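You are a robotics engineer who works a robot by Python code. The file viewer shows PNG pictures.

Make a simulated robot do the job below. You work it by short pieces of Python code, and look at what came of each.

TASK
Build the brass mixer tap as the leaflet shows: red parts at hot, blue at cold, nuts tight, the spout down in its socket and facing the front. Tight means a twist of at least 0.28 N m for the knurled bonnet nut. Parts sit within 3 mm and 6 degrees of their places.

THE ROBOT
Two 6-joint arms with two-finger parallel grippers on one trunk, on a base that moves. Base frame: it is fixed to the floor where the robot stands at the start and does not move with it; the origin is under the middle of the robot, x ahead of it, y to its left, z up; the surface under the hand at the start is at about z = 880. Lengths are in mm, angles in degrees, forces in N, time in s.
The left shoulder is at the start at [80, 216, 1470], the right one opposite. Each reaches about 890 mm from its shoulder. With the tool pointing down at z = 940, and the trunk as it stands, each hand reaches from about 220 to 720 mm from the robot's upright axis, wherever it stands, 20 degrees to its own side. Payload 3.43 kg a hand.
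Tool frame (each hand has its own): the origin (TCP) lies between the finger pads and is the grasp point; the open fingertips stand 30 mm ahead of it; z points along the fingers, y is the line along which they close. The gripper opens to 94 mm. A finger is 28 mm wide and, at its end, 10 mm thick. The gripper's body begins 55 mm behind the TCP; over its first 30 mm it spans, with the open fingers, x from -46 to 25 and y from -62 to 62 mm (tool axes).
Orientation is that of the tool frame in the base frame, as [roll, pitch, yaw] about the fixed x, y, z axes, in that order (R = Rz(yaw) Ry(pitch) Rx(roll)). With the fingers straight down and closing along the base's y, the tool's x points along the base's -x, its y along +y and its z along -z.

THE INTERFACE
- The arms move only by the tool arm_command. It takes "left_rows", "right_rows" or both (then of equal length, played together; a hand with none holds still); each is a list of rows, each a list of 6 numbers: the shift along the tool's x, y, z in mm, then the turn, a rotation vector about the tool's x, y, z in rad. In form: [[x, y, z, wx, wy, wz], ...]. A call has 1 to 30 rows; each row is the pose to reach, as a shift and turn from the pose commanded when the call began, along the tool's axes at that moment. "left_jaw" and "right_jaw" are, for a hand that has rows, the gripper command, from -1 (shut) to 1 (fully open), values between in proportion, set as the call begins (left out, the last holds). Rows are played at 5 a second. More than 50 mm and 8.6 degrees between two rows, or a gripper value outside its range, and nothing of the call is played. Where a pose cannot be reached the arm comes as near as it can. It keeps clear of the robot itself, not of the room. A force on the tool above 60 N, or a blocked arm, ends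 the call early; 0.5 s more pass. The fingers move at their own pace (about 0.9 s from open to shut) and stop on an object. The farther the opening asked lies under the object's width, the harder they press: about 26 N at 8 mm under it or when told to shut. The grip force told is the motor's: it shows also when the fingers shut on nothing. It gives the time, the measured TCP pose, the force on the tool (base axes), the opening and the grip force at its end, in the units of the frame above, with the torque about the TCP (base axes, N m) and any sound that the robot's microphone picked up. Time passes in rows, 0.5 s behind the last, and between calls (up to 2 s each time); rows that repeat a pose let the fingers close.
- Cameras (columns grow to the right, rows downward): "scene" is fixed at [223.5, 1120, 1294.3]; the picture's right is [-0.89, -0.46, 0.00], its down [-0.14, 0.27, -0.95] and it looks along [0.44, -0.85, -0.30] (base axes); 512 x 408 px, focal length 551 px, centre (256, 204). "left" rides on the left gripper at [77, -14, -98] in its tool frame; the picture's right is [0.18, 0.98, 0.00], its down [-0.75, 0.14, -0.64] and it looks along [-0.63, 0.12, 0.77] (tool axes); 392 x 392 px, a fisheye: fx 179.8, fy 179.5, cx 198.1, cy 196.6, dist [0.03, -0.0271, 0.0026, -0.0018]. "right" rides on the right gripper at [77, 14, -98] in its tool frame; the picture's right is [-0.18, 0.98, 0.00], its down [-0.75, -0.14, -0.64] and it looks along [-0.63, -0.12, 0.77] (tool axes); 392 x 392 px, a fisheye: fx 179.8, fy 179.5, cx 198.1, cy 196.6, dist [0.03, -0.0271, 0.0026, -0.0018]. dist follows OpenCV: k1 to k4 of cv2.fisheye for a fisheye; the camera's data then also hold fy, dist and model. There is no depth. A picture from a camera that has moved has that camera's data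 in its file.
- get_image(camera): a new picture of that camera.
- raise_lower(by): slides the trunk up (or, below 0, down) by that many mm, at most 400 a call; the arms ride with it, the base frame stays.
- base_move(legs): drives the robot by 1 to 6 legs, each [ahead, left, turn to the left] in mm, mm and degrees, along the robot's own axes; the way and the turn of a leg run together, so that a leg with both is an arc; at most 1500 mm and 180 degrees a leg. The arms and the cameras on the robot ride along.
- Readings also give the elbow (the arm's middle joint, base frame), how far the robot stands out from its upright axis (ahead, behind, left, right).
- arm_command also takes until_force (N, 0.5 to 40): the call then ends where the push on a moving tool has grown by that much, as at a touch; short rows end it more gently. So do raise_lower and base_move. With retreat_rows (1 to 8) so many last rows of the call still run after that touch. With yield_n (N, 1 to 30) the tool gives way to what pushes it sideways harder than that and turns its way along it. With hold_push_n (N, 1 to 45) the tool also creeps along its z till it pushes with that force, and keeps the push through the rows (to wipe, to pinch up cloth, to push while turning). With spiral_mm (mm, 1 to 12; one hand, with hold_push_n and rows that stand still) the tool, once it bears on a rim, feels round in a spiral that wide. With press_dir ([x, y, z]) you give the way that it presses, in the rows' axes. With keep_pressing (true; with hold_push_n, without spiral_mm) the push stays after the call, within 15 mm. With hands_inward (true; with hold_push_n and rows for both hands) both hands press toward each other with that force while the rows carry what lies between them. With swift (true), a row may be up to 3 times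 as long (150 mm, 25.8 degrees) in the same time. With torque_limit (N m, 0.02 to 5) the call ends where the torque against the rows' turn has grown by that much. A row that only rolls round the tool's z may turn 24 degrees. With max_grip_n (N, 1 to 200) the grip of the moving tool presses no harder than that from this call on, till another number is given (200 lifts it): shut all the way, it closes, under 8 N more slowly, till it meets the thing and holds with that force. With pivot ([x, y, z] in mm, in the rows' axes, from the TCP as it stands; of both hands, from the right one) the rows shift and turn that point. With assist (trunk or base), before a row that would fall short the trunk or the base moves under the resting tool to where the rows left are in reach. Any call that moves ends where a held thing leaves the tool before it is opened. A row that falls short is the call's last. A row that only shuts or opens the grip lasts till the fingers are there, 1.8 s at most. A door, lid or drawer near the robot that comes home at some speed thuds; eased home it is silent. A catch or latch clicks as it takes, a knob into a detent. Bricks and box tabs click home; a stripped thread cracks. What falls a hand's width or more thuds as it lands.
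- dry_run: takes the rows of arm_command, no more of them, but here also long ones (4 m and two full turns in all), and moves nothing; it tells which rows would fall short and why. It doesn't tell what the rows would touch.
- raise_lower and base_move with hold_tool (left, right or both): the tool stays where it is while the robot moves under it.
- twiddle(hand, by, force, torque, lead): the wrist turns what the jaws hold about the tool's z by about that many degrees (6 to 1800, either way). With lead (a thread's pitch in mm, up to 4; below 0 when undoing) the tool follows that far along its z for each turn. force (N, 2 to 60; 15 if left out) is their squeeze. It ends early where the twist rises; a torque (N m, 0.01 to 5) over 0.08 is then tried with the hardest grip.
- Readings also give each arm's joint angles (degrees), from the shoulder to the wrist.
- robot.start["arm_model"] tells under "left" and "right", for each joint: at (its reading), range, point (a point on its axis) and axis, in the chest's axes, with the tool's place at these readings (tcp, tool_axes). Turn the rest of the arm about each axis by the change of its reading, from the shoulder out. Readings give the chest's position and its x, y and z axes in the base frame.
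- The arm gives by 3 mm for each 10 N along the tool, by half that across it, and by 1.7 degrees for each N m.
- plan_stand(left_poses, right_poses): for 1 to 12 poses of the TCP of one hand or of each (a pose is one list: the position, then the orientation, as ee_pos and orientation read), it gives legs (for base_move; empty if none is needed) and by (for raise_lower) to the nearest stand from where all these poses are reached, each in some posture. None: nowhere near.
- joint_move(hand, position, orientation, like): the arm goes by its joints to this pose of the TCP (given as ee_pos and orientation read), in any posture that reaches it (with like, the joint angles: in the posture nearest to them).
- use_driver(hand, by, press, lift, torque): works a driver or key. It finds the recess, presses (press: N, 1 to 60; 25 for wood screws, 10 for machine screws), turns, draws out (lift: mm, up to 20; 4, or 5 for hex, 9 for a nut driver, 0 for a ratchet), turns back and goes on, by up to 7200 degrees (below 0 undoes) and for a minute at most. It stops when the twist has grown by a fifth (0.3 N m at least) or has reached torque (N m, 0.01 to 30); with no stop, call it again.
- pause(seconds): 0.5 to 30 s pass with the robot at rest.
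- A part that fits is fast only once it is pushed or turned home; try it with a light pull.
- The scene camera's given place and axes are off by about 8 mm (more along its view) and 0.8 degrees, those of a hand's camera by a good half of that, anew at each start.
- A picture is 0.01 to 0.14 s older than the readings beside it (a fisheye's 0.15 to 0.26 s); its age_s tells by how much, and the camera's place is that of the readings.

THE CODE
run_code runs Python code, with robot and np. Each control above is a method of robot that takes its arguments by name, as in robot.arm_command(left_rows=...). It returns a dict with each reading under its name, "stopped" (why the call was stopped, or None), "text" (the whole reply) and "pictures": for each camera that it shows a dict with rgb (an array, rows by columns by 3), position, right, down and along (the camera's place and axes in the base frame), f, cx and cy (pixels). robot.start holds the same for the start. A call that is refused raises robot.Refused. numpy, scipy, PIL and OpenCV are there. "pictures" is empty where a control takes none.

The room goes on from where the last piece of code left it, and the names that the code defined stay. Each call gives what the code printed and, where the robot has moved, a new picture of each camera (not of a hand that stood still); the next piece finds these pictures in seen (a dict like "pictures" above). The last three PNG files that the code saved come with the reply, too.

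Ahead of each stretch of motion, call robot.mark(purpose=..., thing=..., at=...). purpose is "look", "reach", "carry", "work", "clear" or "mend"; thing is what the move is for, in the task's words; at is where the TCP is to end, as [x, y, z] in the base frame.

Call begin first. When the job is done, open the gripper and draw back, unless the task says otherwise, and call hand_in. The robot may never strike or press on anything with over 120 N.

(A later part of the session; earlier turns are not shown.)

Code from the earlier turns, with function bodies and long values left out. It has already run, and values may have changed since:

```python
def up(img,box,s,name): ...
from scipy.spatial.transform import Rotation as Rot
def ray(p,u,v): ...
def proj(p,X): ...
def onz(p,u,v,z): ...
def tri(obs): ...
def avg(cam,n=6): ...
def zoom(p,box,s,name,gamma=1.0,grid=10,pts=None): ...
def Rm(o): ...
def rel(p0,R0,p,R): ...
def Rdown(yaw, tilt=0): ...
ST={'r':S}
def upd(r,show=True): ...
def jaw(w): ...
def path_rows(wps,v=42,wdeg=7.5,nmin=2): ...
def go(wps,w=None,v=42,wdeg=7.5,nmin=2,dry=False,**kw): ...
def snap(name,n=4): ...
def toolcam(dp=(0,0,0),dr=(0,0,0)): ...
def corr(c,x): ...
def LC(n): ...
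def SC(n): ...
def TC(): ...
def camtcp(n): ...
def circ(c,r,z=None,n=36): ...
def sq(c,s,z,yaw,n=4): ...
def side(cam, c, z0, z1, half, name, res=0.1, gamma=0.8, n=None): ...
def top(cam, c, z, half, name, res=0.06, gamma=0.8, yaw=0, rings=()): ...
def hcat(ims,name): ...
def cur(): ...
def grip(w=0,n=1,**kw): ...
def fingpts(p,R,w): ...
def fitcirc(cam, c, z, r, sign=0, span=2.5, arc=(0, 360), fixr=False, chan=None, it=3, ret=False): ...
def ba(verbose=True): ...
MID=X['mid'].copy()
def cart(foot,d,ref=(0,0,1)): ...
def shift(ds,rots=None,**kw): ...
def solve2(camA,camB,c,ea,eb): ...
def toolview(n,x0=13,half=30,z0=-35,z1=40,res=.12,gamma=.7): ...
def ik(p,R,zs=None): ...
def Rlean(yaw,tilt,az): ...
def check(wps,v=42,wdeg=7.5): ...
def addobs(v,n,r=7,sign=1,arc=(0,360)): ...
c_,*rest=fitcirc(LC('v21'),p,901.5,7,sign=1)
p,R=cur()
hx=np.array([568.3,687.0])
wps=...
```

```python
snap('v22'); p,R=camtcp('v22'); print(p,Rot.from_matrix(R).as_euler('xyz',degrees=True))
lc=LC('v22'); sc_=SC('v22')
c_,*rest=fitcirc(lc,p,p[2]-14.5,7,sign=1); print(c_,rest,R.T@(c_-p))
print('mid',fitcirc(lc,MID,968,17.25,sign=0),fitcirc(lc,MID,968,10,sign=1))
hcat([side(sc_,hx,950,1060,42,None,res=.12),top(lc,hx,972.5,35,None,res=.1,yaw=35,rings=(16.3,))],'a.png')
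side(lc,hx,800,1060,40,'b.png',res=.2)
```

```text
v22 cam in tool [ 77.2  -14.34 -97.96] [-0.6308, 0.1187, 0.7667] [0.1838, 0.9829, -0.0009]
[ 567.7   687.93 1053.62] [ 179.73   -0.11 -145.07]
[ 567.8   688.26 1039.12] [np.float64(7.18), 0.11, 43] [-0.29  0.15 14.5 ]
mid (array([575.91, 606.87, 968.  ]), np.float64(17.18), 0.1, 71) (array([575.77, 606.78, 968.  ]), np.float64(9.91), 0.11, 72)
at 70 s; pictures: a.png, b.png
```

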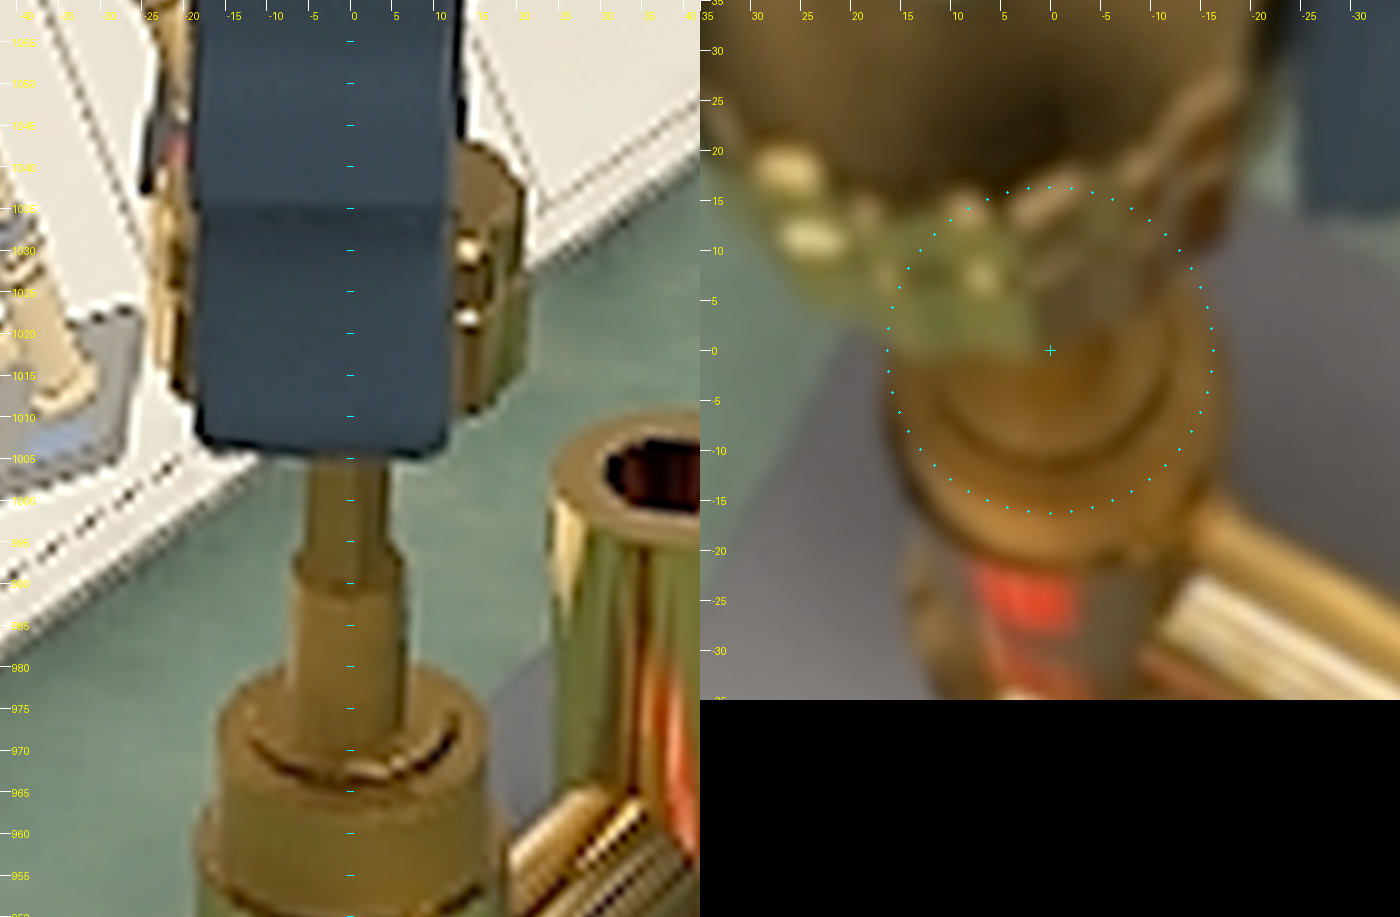

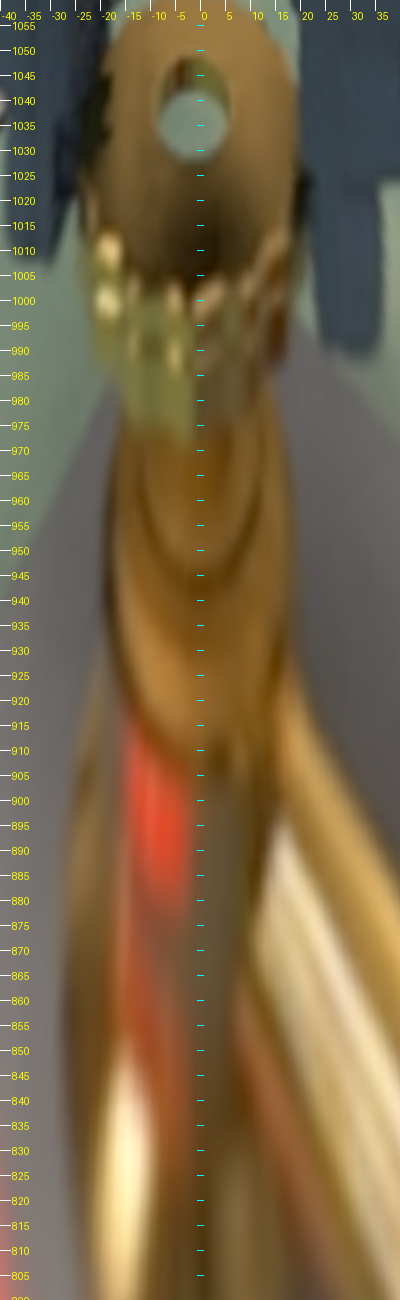

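```python
dxy=solve2(sc_,lc,hx,.3,1.3); print(dxy)
shift([[*dxy,-z] for z in (5,10,15,20,25,30,35,39,43,46,49,52,55,58,61)],until_force=5)
p,R=cur(); print(p,p+R@[0,0,34.3])
```

```text
[ 0.59 -1.23]
t 73.3 stop stopped in row 13 (left hand): the force on the tool changed by as much as was asked; the commanded pose now lies on the row's line, as far along as the tool got p [568.5, 687.5, 1006.1] o [179.8, -0.4, -145.0] F [-1.0, -0.3, -1.3] T [-0.04, 0.01, 0.01] w 43.5 25.8 q [101.6, 56.5, 0.0, 21.7, -0.3, -78.4, -27.3] chest [80.9, 16.3, 1483.2]
   left joints allow a turn about the tool's z of : [140.0, -200.0]
   stopped in row 13 (left hand) : the force on the tool changed by as much as was asked; the commanded pose now lies on the row's line, as far along as the tool got
[ 568.52  685.8  1005.35] [568.27 685.78 971.05]
at 73 s; pictures: scene, left
```

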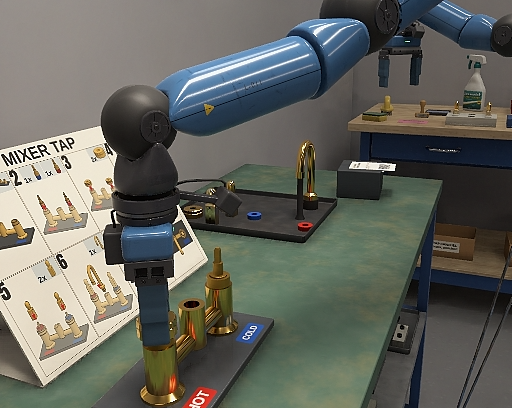

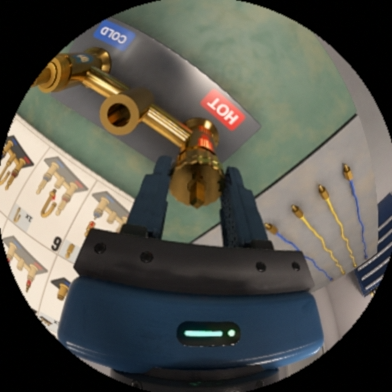

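```python
snap('v23'); p,R=camtcp('v23'); print(p,Rot.from_matrix(R).as_euler('xyz',degrees=True))
lc=LC('v23'); sc_=SC('v23')
hcat([side(sc_,hx,935,1025,42,None,res=.12),top(lc,p,p[2]-14.5,35,None,res=.1,yaw=35,rings=(7.2,22))],'a.png')
```

```text
v23 cam in tool [ 77.24 -14.35 -97.81] [-0.6313, 0.1181, 0.7664] [0.1842, 0.9829, 0.0003]
[ 568.57  685.42 1005.22] [ 179.77   -0.33 -145.02]
at 73 s; pictures: a.png
```

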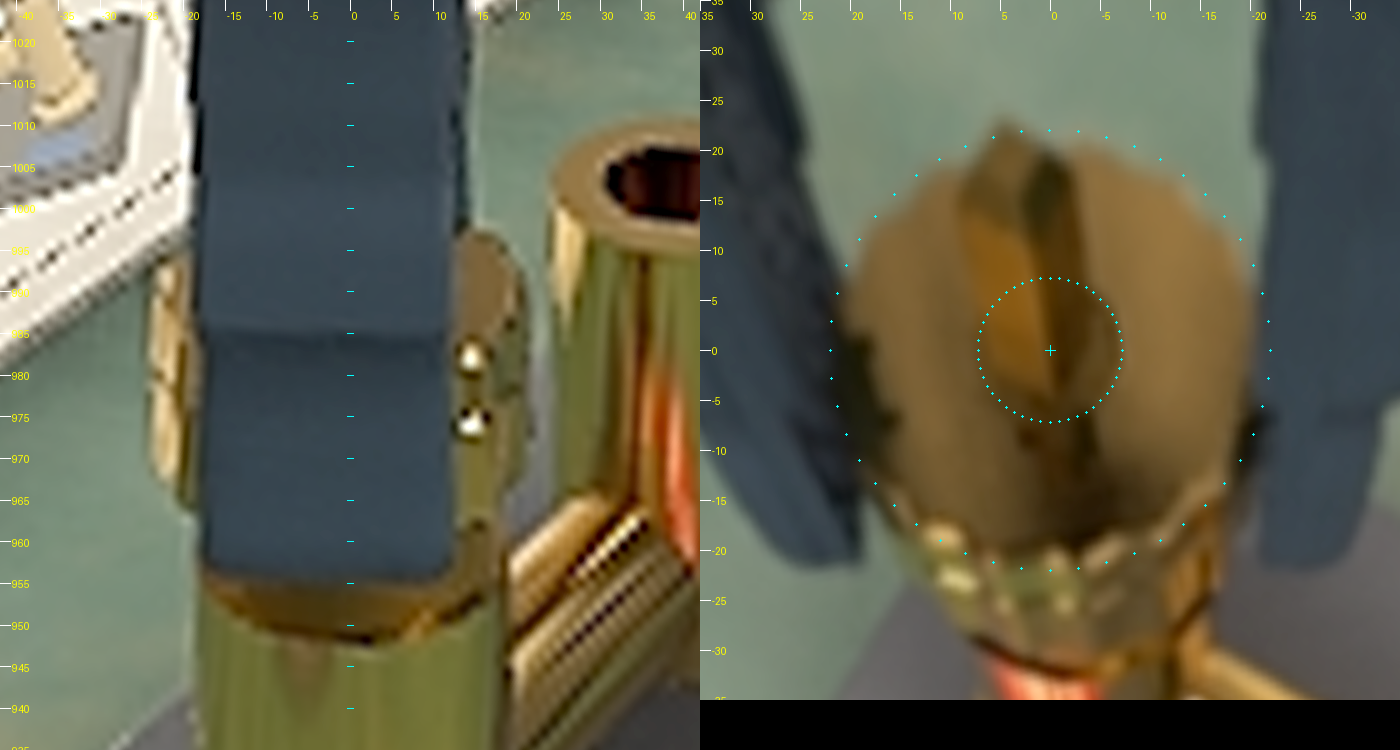

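```python
robot.mark(purpose='work',thing='bonnet nut',at=[*hx,995])
upd(robot.raise_lower(by=-70,hold_tool='left'))
z0=cur()[0]; print(z0)
def roll(deg,step=20,dz=0,lead=1,tail=0,**kw):
    n=int(np.ceil(abs(deg)/step))
    rows=[[0]*6]*lead+[[0,0,dz*(i+1)/n,0,0,np.radians(deg*(i+1)/n)] for i in range(n)]
    rows+=[rows[-1]]*tail
    if 'w' in kw: kw['left_jaw']=jaw(kw.pop('w'))
    return upd(robot.arm_command(left_rows=rows,**kw))
r=roll(132,step=15,lead=2,hold_push_n=6,torque_limit=.3)
print(cur()[0]-z0)
```

```text
t 75.1 stop None p [569.3, 686.9, 1008.6] o [179.8, -0.2, -145.1] F [-0.6, -0.8, -0.8] T [-0.03, 0.04, -0.01] w 43.5 25.9 q [101.6, 51.4, 0.0, 44.7, -0.3, -96.1, -27.3] chest [81.3, 16.3, 1414.4]
[ 569.6   686.08 1007.89]
t 77.8 stop None p [567.0, 685.6, 1003.2] o [-179.6, -0.2, 83.1] F [-4.0, -2.4, 5.2] T [-0.07, 0.24, 0.02] w 43.5 26.4 q [101.6, 51.3, 0.0, 43.6, -0.4, -95.1, -159.3] chest [79.3, 15.4, 1414.4]
   left joints allow a turn about the tool's z of : [10.0, -330.0]
[-2.74 -0.7  -6.2 ]
at 78 s; pictures: scene, right, left
```

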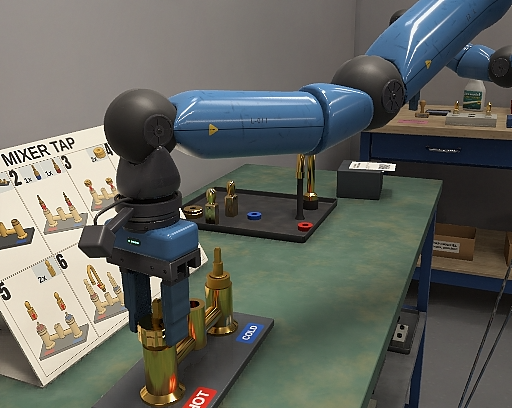

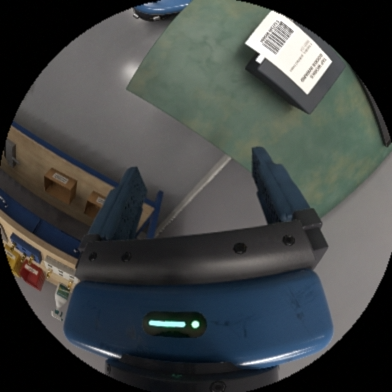

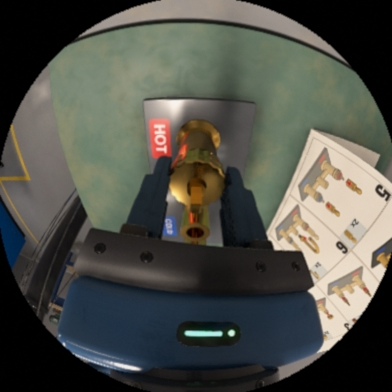

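```python
snap('v24'); p,R=camtcp('v24'); print(p,Rot.from_matrix(R).as_euler('xyz',degrees=True))
lc=LC('v24'); sc_=SC('v24')
hcat([side(sc_,hx,935,1025,42,None,res=.12),top(lc,p,p[2]-14.5,35,None,res=.1,yaw=-97,rings=(7.2,22))],'a.png')
```

```text
v24 cam in tool [ 76.94 -14.03 -97.62] [-0.6306, 0.118, 0.767] [0.1835, 0.9829, -0.0003]
[ 566.83  685.35 1001.3 ] [-179.68   -0.25   83.  ]
at 78 s; pictures: a.png
```

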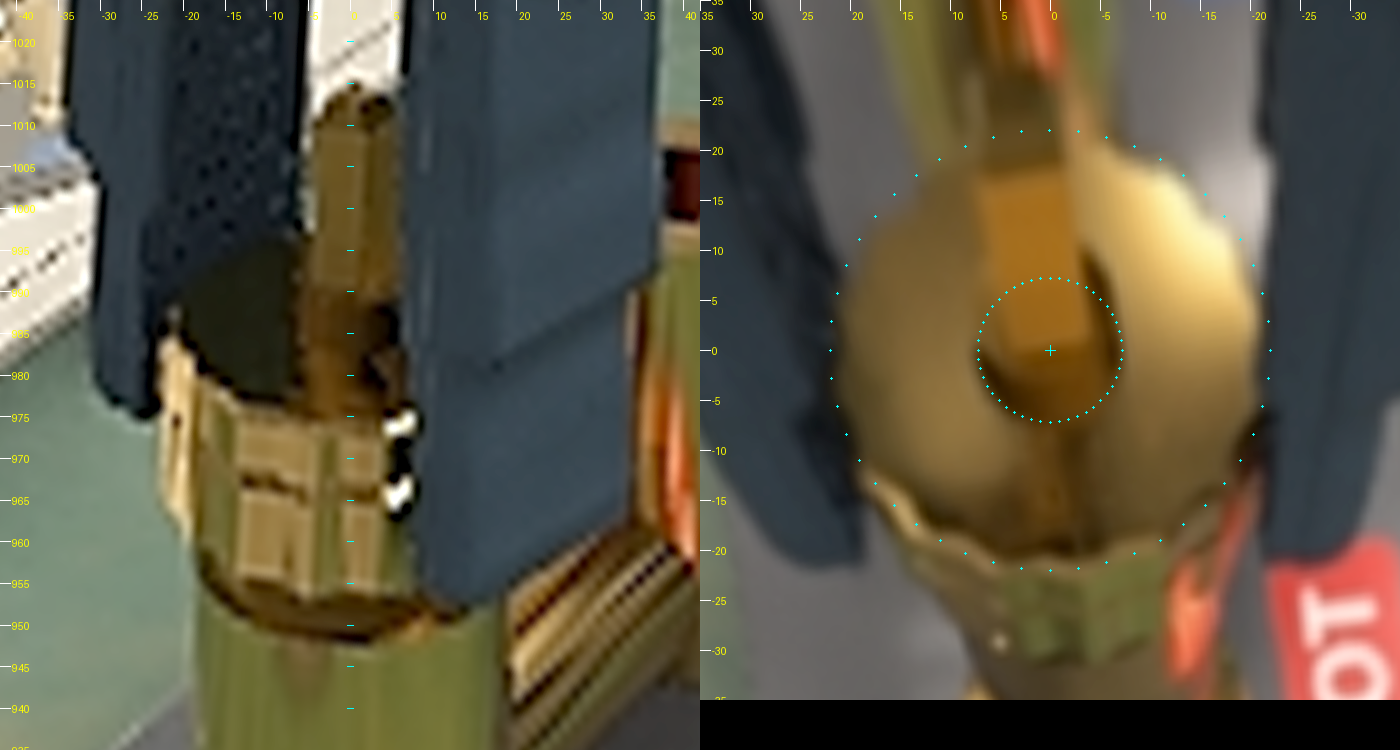

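```python
r=upd(robot.twiddle(hand='left',by=1080,force=14,torque=.42,lead=3)); print(r['text'][-600:])
```

```text
t 134.6 stop the twist at the wrist rose to the torque asked for p [567.4, 686.6, 996.1] o [179.9, -1.2, -138.0] F [-0.1, -0.6, -0.4] T [-0.01, 0.02, -0.01] w 66.7 0.0 q [101.6, 52.3, 0.0, 40.7, -0.5, -94.0, -20.4] chest [81.1, 15.9, 1412.8]
   left_mean force : [-0.83, 0.27, 0.2]
   right_mean force : [-0.25, -0.16, -0.19]
   fingers rolled : 995.0
   strokes : 9
ht_ft_force: [0.6, 0.6, 0.1]
right_mean force: [-0.25, -0.16, -0.19]
right_ft_torque: [-0.05, 0.02, 0.02]
right_grip_width: 93.9
right_grip_force: 0.0
right_joint angles: [-16.0, 50.2, 0.0, 64.7, 0.0, -114.9, 16.0]
right_elbow: [284.7, -320.3, 1210.2]
trunk travel left (down, up): [-745.0, 95.0]
robot x, y, heading: [82.1, 19.3, -39.1]
stands out: [711.0, 389.0, 877.0, 378.0]
chest position: [81.1, 15.9, 1412.8]
chest axes: [[0.7741, -0.6331, -0.0002], [0.6331, 0.7741, -0.0003], [0.0004, 0.0001, 1.0]]
fingers rolled: 995.0
strokes: 9
stopped: the twist at the wrist rose to the torque asked for
at 135 s; pictures: scene, left
```

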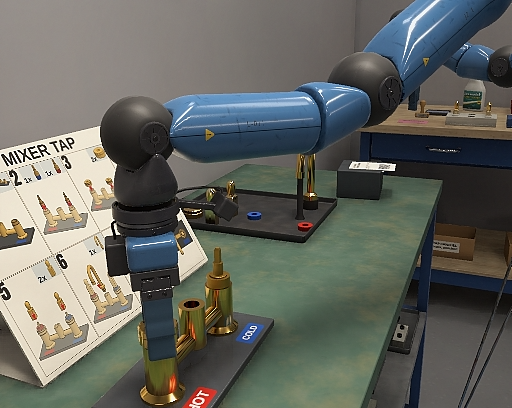

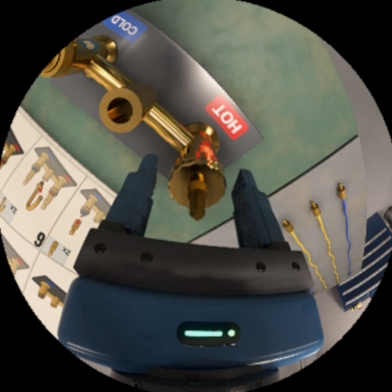

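```python
snap('v25'); p,R=camtcp('v25'); e=Rot.from_matrix(R).as_euler('xyz',degrees=True); print(p,e)
lc=LC('v25'); sc_=SC('v25')
hcat([side(sc_,hx,935,1025,42,None,res=.12),top(lc,p,991,35,None,res=.1,yaw=5.2,rings=(6.5,22))],'a.png')
```

```text
v25 cam in tool [ 77.1  -14.16 -97.75] [-0.631, 0.1177, 0.7669] [0.183, 0.9831, -0.0003]
[567.57 685.64 994.84] [ 179.82   -1.21 -138.16]
at 135 s; pictures: a.png
```

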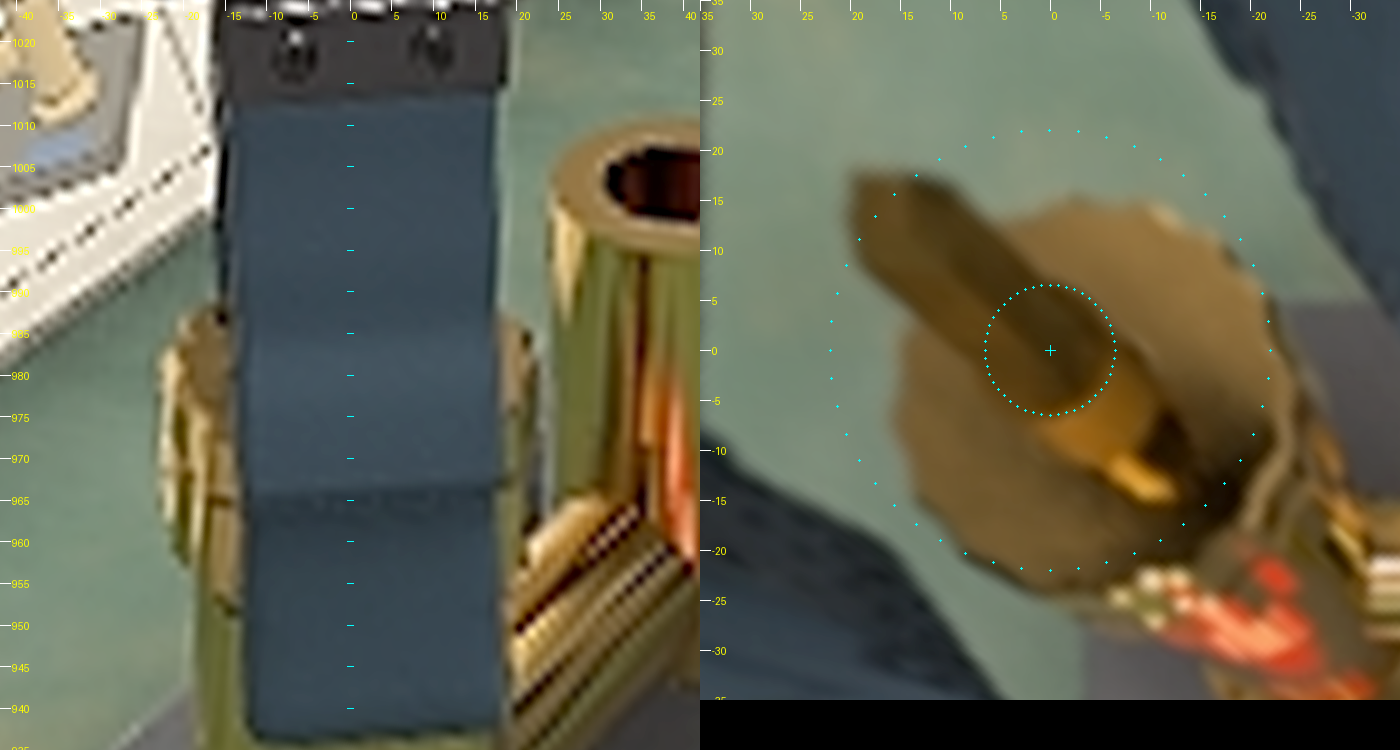

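```python
hcat([top(LC('v3'),[850,80],900,115,None,res=.33,yaw=0),top(LC('v17'),[850,80],900,115,None,res=.33,yaw=0)],'a.png')
H1=np.array([830,60.]);H2=np.array([840,130.])
ims=[top(LC(v),H1,925,25,None,res=.14,gamma=.7) for v in ('v3','v4','v15')]+[side(SC('v25'),H1,870,975,25,None,res=.14)]
hcat(ims,'b.png')
ims=[top(LC(v),H2,925,25,None,res=.14,gamma=.7) for v in ('v3','v4','v15')]+[side(SC('v25'),H2,870,975,25,None,res=.14)]
hcat(ims,'c.png')
```

```text
at 135 s; pictures: a.png, b.png, c.png
```

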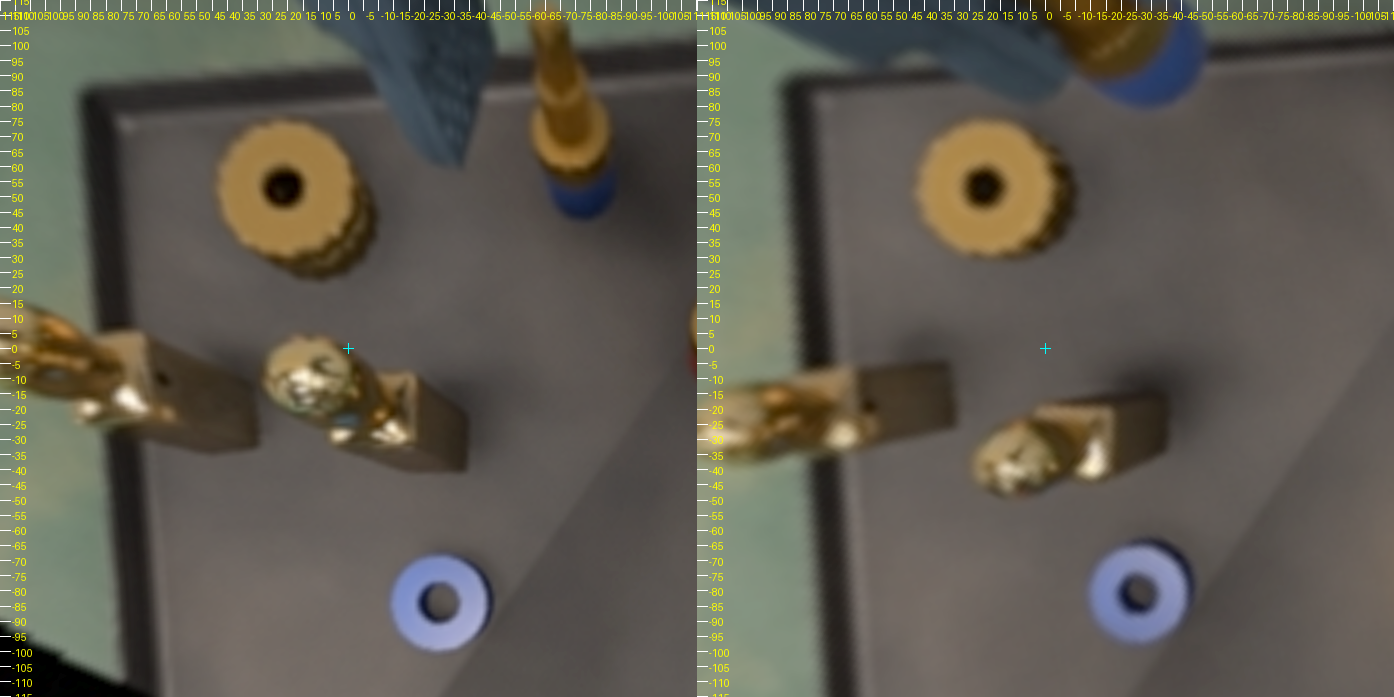

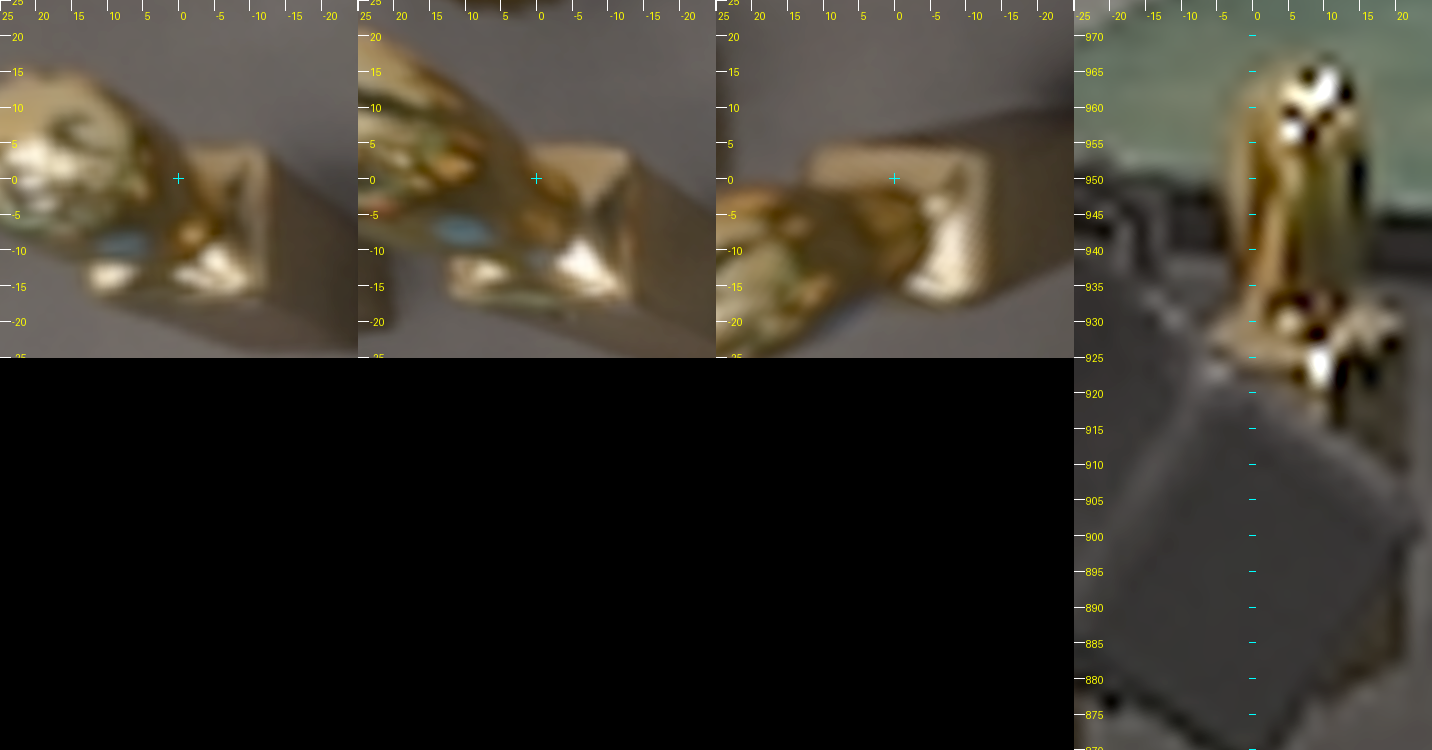

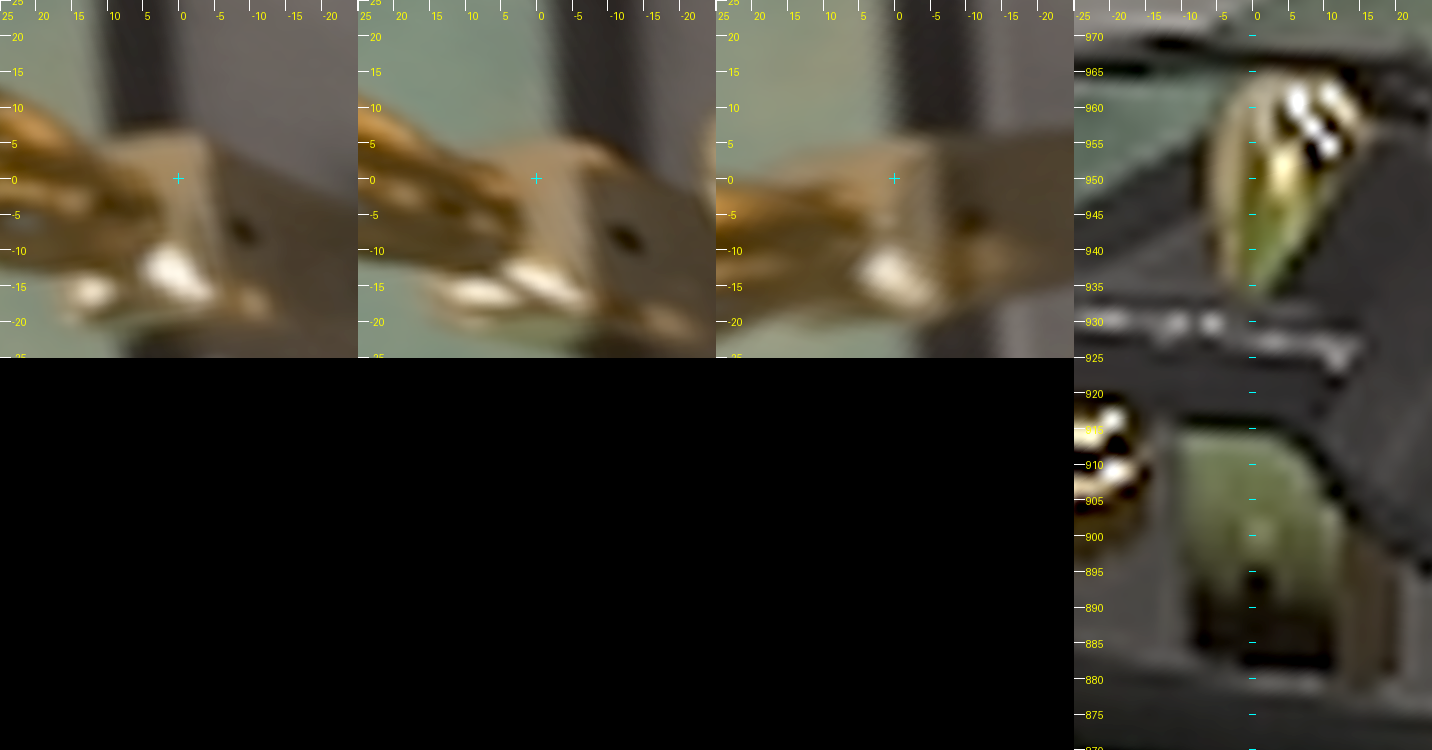

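```python
N2=np.array([903.2,100.4])
p,R=cur()
robot.mark(purpose='reach',thing='bonnet nut',at=[*N2,915])
wps=[([p[0],p[1],1054],Rdown(40)),([635,560,1062],Rlean(32,13,50)),([728,305,1045],Rlean(20,19,22)),([850,140,1022],Rlean(8,4,0)),([*N2,1003],Rdown(5))]
go(wps,w=60)
upd(robot.raise_lower(by=-55))
```

```text
t 139.5 stop None p [903.1, 99.5, 1002.6] o [179.7, 0.1, -175.0] F [-0.6, 0.2, 0.4] T [0.0, 0.05, 0.0] w 59.5 0.0 q [36.3, 51.1, 0.0, 44.6, -0.3, -95.7, 8.0] chest [81.0, 15.7, 1412.8]
   left joints allow a turn about the tool's z of : [180.0, -160.0]
t 140.7 stop None p [903.3, 99.9, 948.6] o [179.8, 0.2, -175.0] F [0.4, 0.6, -0.3] T [0.01, -0.01, -0.02] w 59.5 0.1 q [36.3, 51.0, 0.0, 44.7, -0.2, -95.5, 8.0] chest [80.1, 15.1, 1359.3]
at 141 s; pictures: scene, right, left
```

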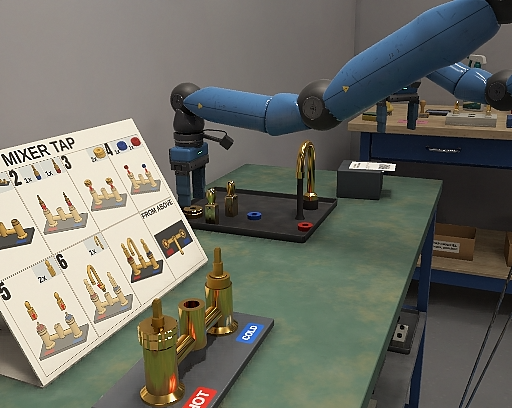

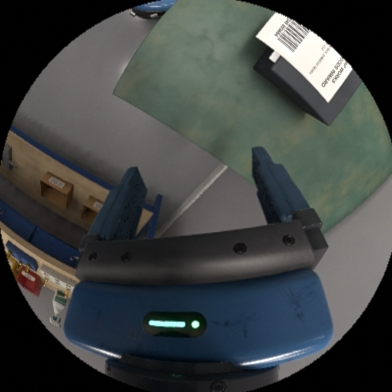

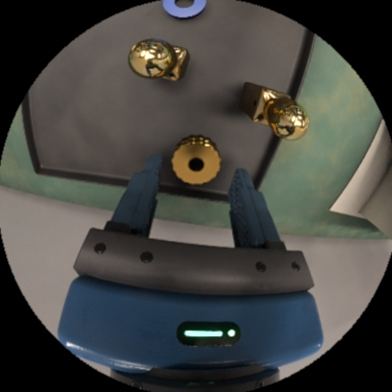

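```python
snap('v26'); p,R=camtcp('v26'); print(p,Rot.from_matrix(R).as_euler('xyz',degrees=True))
lc=LC('v26'); sc_=SC('v26')
c_,*rest=fitcirc(lc,N2,901.5,7,sign=1); print(c_,rest)
hcat([top(lc,N2,901.5,50,None,res=.14,yaw=5,rings=(7,22)),side(sc_,hx,935,1025,35,None,res=.12)],'a.png')
```

```text
v26 cam in tool [ 77.1  -14.1  -97.88] [-0.6313, 0.1184, 0.7665] [0.1853, 0.9828, 0.0009]
[902.92  99.43 948.03] [ 179.83    0.29 -174.89]
[902.55  98.85 901.5 ] [np.float64(7.06), 0.09, 72]
at 141 s; pictures: a.png
```

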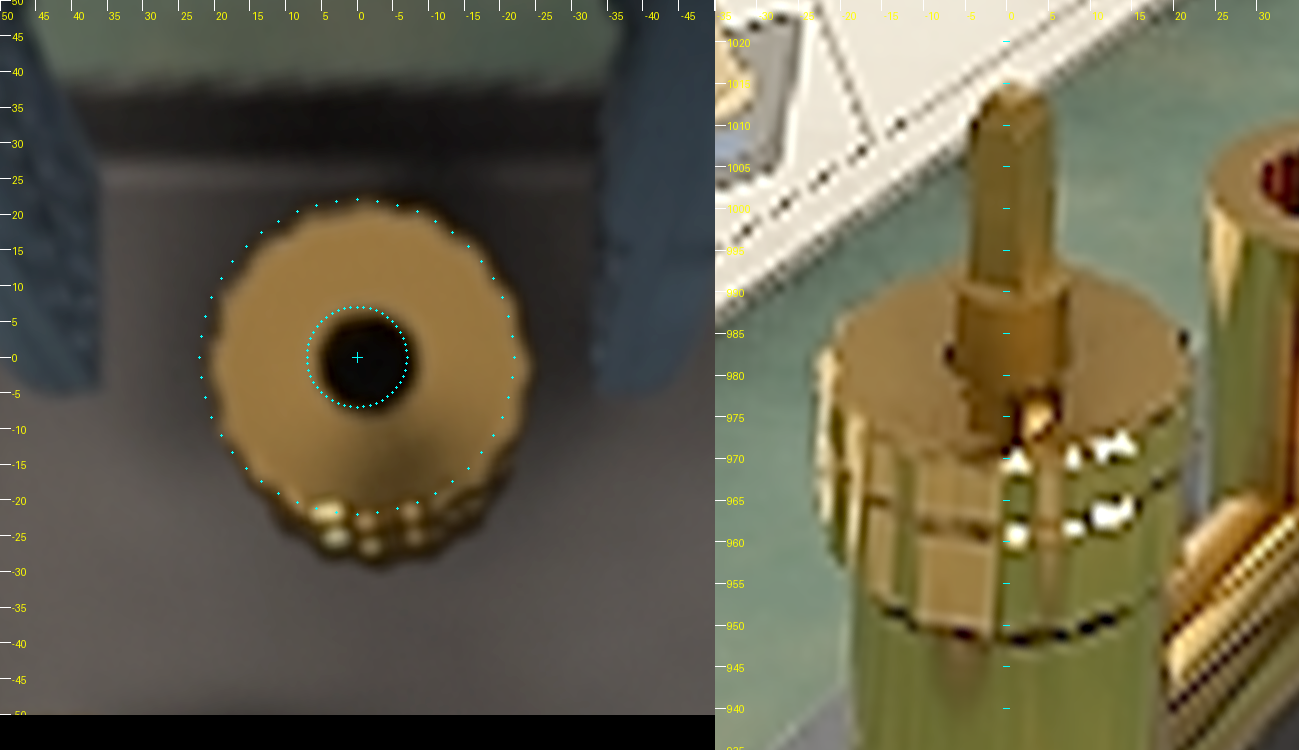

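```python
go([([c_[0],c_[1],936],Rdown(5)),([c_[0],c_[1],915.5],Rdown(5))],v=12)
grip(0)
assert 38<ST['r']['left_grip_width']<47
print(cur()[0])
cx=np.array([583.9,526.3])
robot.mark(purpose='carry',thing='bonnet nut',at=[*cx,1003])
upd(robot.raise_lower(by=125))
go([([725,305,1062],Rlean(20,7,22)),([*cx,1055],Rdown(35))],v=38)
```

```text
t 142.0 stop None p [902.9, 100.0, 918.2] o [-180.0, -0.2, -174.9] F [-0.9, 0.1, 0.2] T [0.02, -0.03, 0.01] w 59.5 0.2 q [36.3, 52.1, 0.0, 36.8, 0.0, -89.2, 8.1] chest [80.5, 15.0, 1359.3]
   left joints allow a turn about the tool's z of : [180.0, -160.0]
t 143.7 stop None p [902.5, 100.8, 916.7] o [-179.8, -0.2, -174.9] F [0.1, 0.1, -0.3] T [0.01, -0.01, 0.01] w 42.6 25.8 q [36.4, 52.0, 0.0, 36.9, 0.3, -89.1, 7.9] chest [80.6, 15.6, 1360.1]
   left_mean force : [0.2, -0.05, 0.11]
   right_mean force : [0.18, 0.01, -0.18]
   left joints allow a turn about the tool's z of : [180.0, -160.0]
[903.38  98.5  917.15]
t 145.8 stop None p [902.1, 99.4, 1042.2] o [-179.8, -0.1, -174.9] F [0.6, -0.6, -1.0] T [-0.01, 0.0, -0.04] w 42.6 26.0 q [36.4, 51.9, 0.0, 37.3, 0.2, -89.4, 7.9] chest [81.2, 15.8, 1482.7]
t 149.5 stop None p [583.0, 527.6, 1058.1] o [179.9, 0.3, -145.3] F [-0.1, 0.0, -2.0] T [0.01, -0.04, 0.0] w 42.6 25.8 q [91.7, 25.8, 0.0, 87.1, 0.0, -112.6, -17.6] chest [81.0, 16.1, 1482.7]
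   left joints allow a turn about the tool's z of : [150.0, -190.0]
at 149 s; pictures: scene, right, left
```

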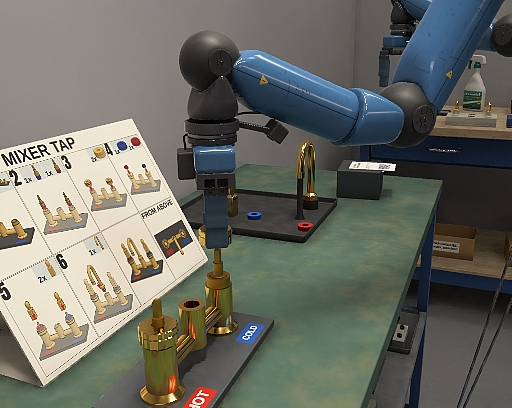

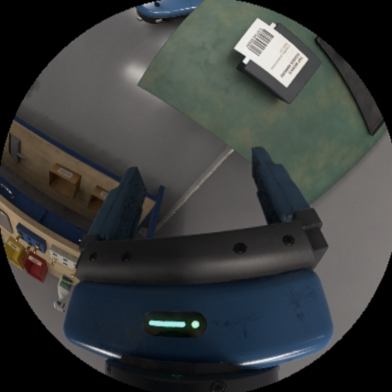

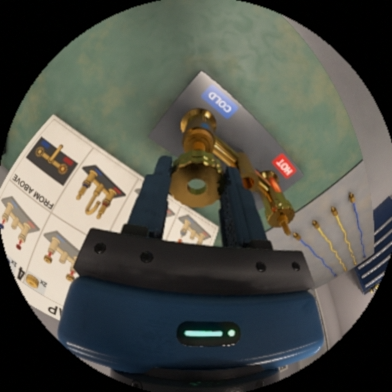

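```python
snap('v27'); p,R=camtcp('v27'); print(p,Rot.from_matrix(R).as_euler('xyz',degrees=True))
lc=LC('v27'); sc_=SC('v27')
c_,*rest=fitcirc(lc,p,p[2]-14.5,7,sign=0); print(c_,rest,R.T@(c_-p))
print('mid',fitcirc(lc,MID,968,10,sign=1))
hcat([side(sc_,cx,950,1060,35,None,res=.12),top(lc,cx,972.5,25,None,res=.1,yaw=35,rings=(16.3,)),side(lc,cx,880,1060,32,None,res=.2)],'a.png')
```

```text
v27 cam in tool [ 76.82 -14.14 -97.63] [-0.6309, 0.1184, 0.7668] [0.1851, 0.9827, 0.0004]
[ 584.11  527.58 1056.26] [ 179.9     0.32 -145.22]
[ 584.56  528.31 1041.76] [np.float64(7.49), 0.11, 72] [-0.71  0.32 14.5 ]
mid (array([577.78, 606.2 , 968.  ]), np.float64(10.74), 0.45, 50)
at 149 s; pictures: a.png
```

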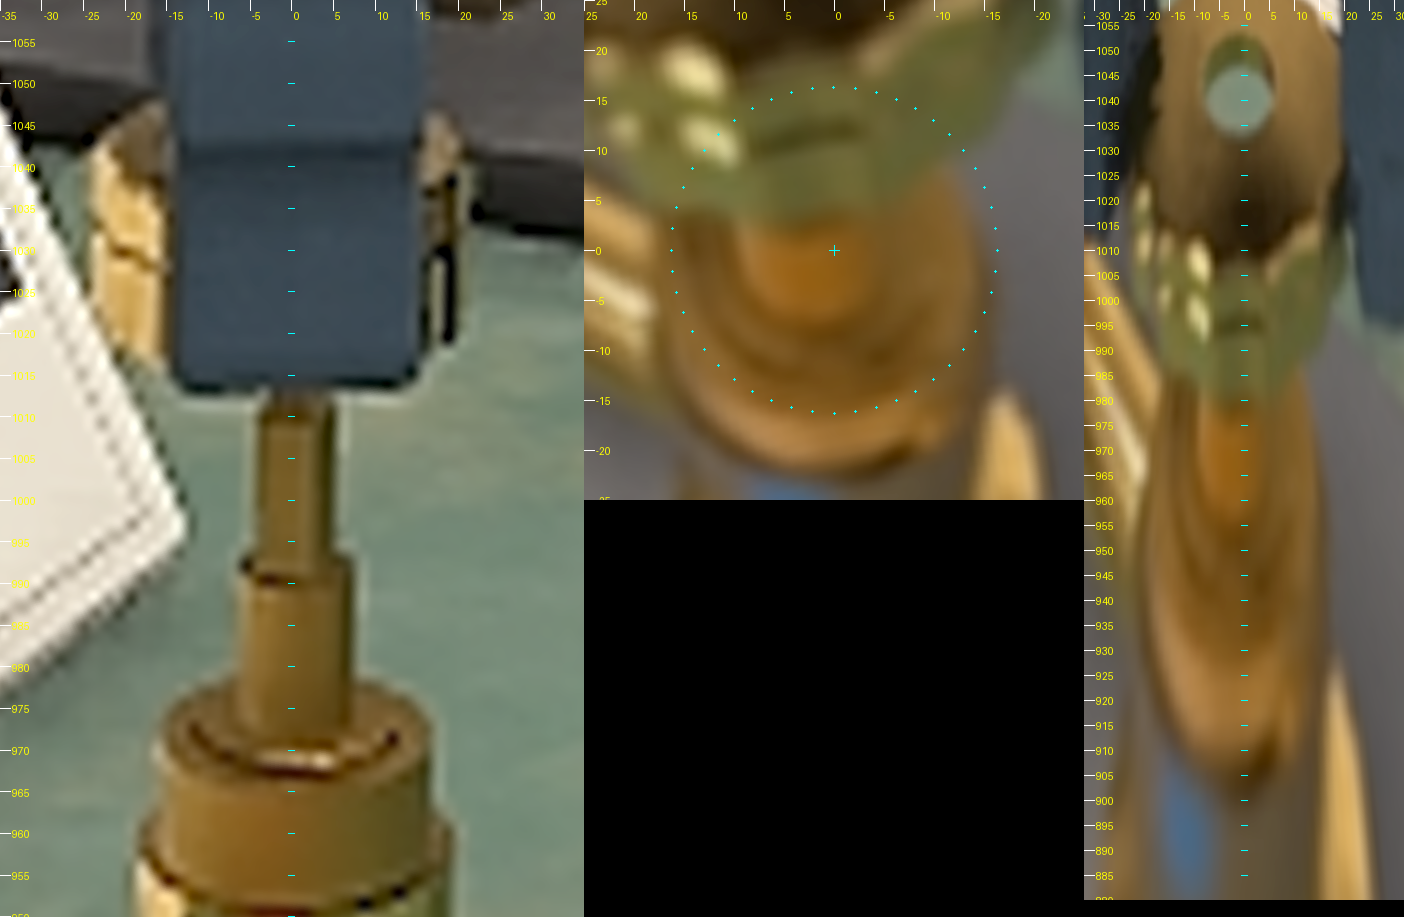

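```python
dxy=solve2(sc_,lc,cx,2.4,-.5); print(dxy)
shift([[*dxy,-z] for z in (5,10,15,20,25,30,35,40,44,47,50,53,56,59)],until_force=5)
z0,R=cur(); print(z0)
assert z0[2]<1010
robot.mark(purpose='work',thing='bonnet nut',at=[*cx,997])
r=roll(142,step=16,lead=2,hold_push_n=6,torque_limit=.25)
print(cur()[0])
```

```text
[-2.05 -1.25]
t 152.7 stop stopped in row 13 (left hand): the force on the tool changed by as much as was asked; the commanded pose now lies on the row's line, as far along as the tool got p [582.0, 526.1, 1006.9] o [179.9, 0.2, -145.3] F [0.3, 1.9, -1.8] T [0.02, -0.01, -0.01] w 42.6 26.3 q [91.7, 23.7, 0.0, 81.4, 0.0, -104.8, -17.6] chest [81.9, 17.3, 1483.2]
   left joints allow a turn about the tool's z of : [150.0, -190.0]
   stopped in row 13 (left hand) : the force on the tool changed by as much as was asked; the commanded pose now lies on the row's line, as far along as the tool got
[ 582.6   525.12 1006.18]
t 155.3 stop None p [581.6, 526.1, 1002.4] o [179.8, 0.0, 73.0] F [1.0, 2.0, 5.8] T [-0.11, 0.06, 0.05] w 42.6 26.1 q [91.8, 23.8, 0.0, 80.0, 0.2, -103.8, -159.4] chest [79.6, 15.9, 1483.2]
   left joints allow a turn about the tool's z of : [10.0, -330.0]
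[ 582.42  526.49 1000.28]
at 155 s; pictures: scene, left
```

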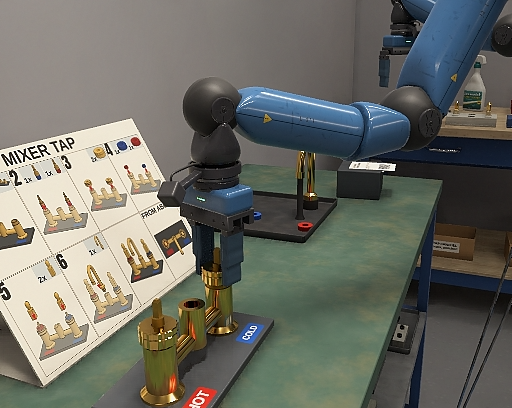

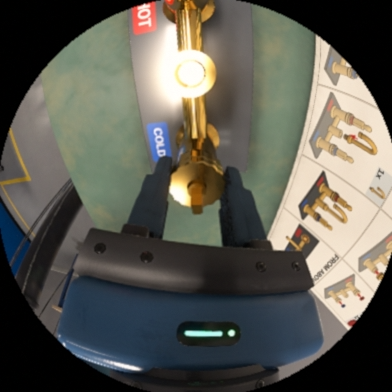

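```python
snap('v28'); p,R=camtcp('v28'); print(p,Rot.from_matrix(R).as_euler('xyz',degrees=True))
lc=LC('v28'); sc_=SC('v28')
hcat([side(sc_,cx,935,1025,42,None,res=.12),top(lc,p,p[2]-15.5,35,None,res=.1,yaw=-107,rings=(7.2,22))],'a.png')
```

```text
v28 cam in tool [ 77.15 -13.83 -97.47] [-0.631, 0.1174, 0.767] [0.1837, 0.983, 0.0007]
[582.55 526.59 999.75] [179.82   0.    72.91]
at 155 s; pictures: a.png
```

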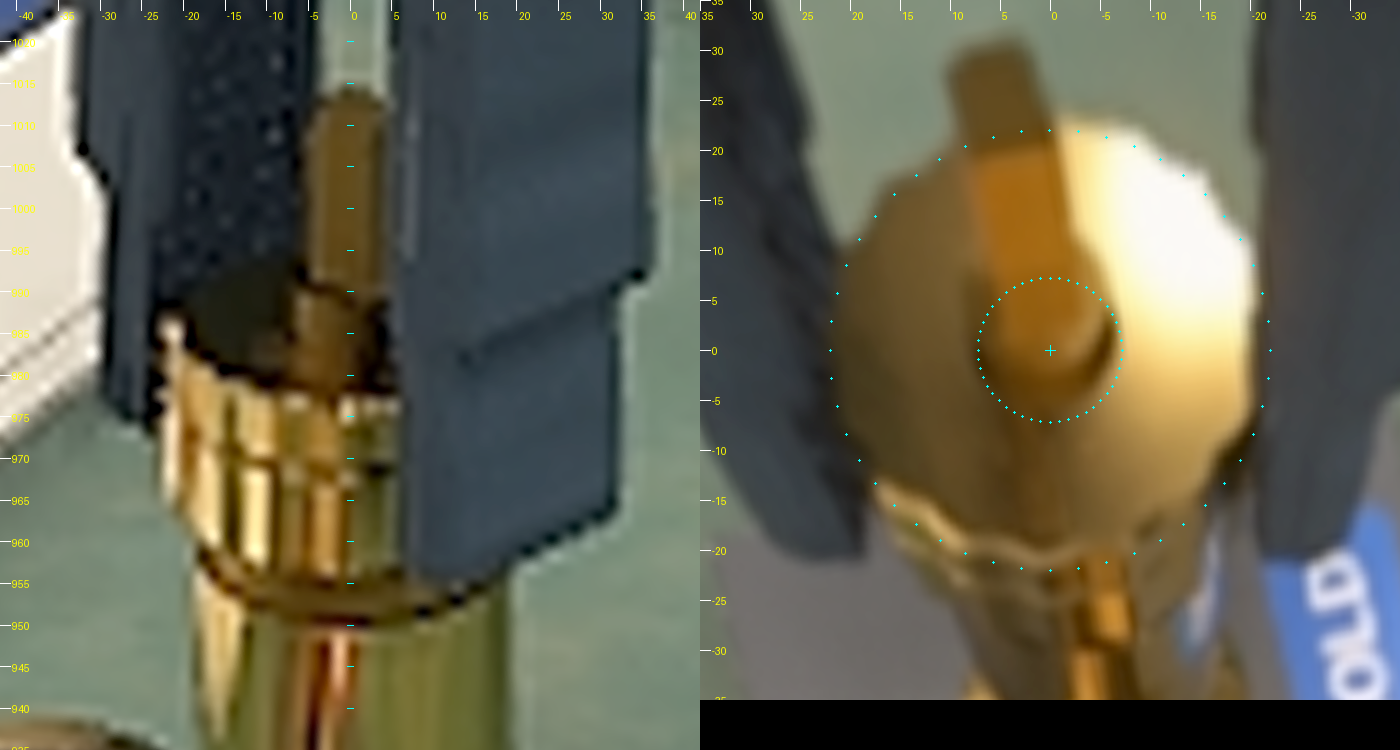

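```python
def stroke(deg=320,step=23):
    grip(54)
    roll(-deg,step=23.5,lead=0)
    grip(0,max_grip_n=14)
    r=roll(deg,step=step,lead=0,dz=2*deg/360,torque_limit=.2)
    print(cur()[0]); return r
for i in range(2):
    r=stroke()
    if r['stopped']: break
```

```text
t 156.4 stop None p [582.3, 526.9, 1002.3] o [179.8, 0.0, 72.9] F [-0.4, -0.5, -0.6] T [0.02, 0.03, 0.0] w 53.5 0.1 q [91.8, 23.9, 0.0, 79.9, 0.2, -103.7, -159.6] chest [81.0, 16.0, 1483.0]
   left_mean force : [-0.24, -0.13, -0.4]
   right_mean force : [0.3, 0.33, 0.12]
   left joints allow a turn about the tool's z of : [10.0, -330.0]
t 159.7 stop None p [581.8, 526.5, 1000.1] o [180.0, 0.1, 33.1] F [-0.1, 0.0, -0.6] T [-0.01, -0.02, -0.04] w 53.5 0.0 q [91.6, 23.6, 0.0, 79.8, 0.0, -103.5, 160.8] chest [80.7, 16.0, 1483.0]
   left joints allow a turn about the tool's z of : [330.0, -10.0]
t 160.6 stop None p [580.8, 526.6, 1000.1] o [180.0, 0.1, 33.2] F [-1.2, 0.5, 1.1] T [0.07, 0.02, 0.0] w 43.8 13.0 q [91.7, 23.7, 0.0, 79.7, -0.1, -103.5, 160.8] chest [80.1, 16.5, 1483.2]
   left_mean force : [-0.33, 0.44, 0.56]
   right_mean force : [0.52, 0.02, 0.2]
   left joints allow a turn about the tool's z of : [330.0, -10.0]
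t 163.8 stop None p [582.2, 526.5, 997.2] o [179.9, -0.1, 73.0] F [1.1, 1.8, 1.1] T [0.0, -0.02, 0.06] w 43.8 13.0 q [91.7, 23.6, 0.0, 79.8, 0.1, -103.2, -159.4] chest [80.7, 15.9, 1483.0]
   left joints allow a turn about the tool's z of : [10.0, -330.0]
[582.14 524.93 997.71]
t 164.6 stop None p [581.1, 526.6, 997.0] o [-180.0, 0.0, 73.0] F [0.5, 0.1, -0.1] T [-0.01, -0.02, 0.01] w 53.8 0.0 q [91.7, 23.6, 0.0, 79.6, 0.0, -103.1, -159.4] chest [80.7, 15.7, 1483.0]
   left_mean force : [0.32, 0.62, 0.93]
   right_mean force : [0.01, 0.0, -0.41]
   left joints allow a turn about the tool's z of : [10.0, -330.0]
t 167.9 stop None p [580.6, 526.4, 997.2] o [179.8, 0.2, 33.4] F [-0.1, -0.7, -0.2] T [-0.02, -0.02, 0.0] w 53.8 0.0 q [91.7, 23.7, 0.0, 79.4, 0.1, -103.3, 160.9] chest [80.5, 15.6, 1483.0]
   left joints allow a turn about the tool's z of : [330.0, -10.0]
t 169.5 stop None p [581.0, 527.0, 998.1] o [180.0, 0.2, 32.9] F [-1.4, 2.4, 3.7] T [-0.04, 0.02, -0.02] w 43.9 12.7 q [91.7, 23.7, 0.0, 79.3, 0.0, -103.3, 160.5] chest [81.3, 16.6, 1482.1]
   left_mean force : [-0.47, 0.39, 0.33]
   right_mean force : [0.05, 0.15, 0.05]
   left joints allow a turn about the tool's z of : [330.0, -10.0]
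t 172.9 stop None p [582.8, 525.6, 995.6] o [179.8, 0.2, 73.0] F [-0.5, 0.8, 3.1] T [-0.08, -0.02, 0.04] w 43.9 12.9 q [91.8, 23.6, 0.0, 79.3, 0.2, -102.9, -159.5] chest [81.7, 16.3, 1482.0]
   left joints allow a turn about the tool's z of : [10.0, -330.0]
[581.94 526.2  995.62]
at 173 s; pictures: scene, left
```

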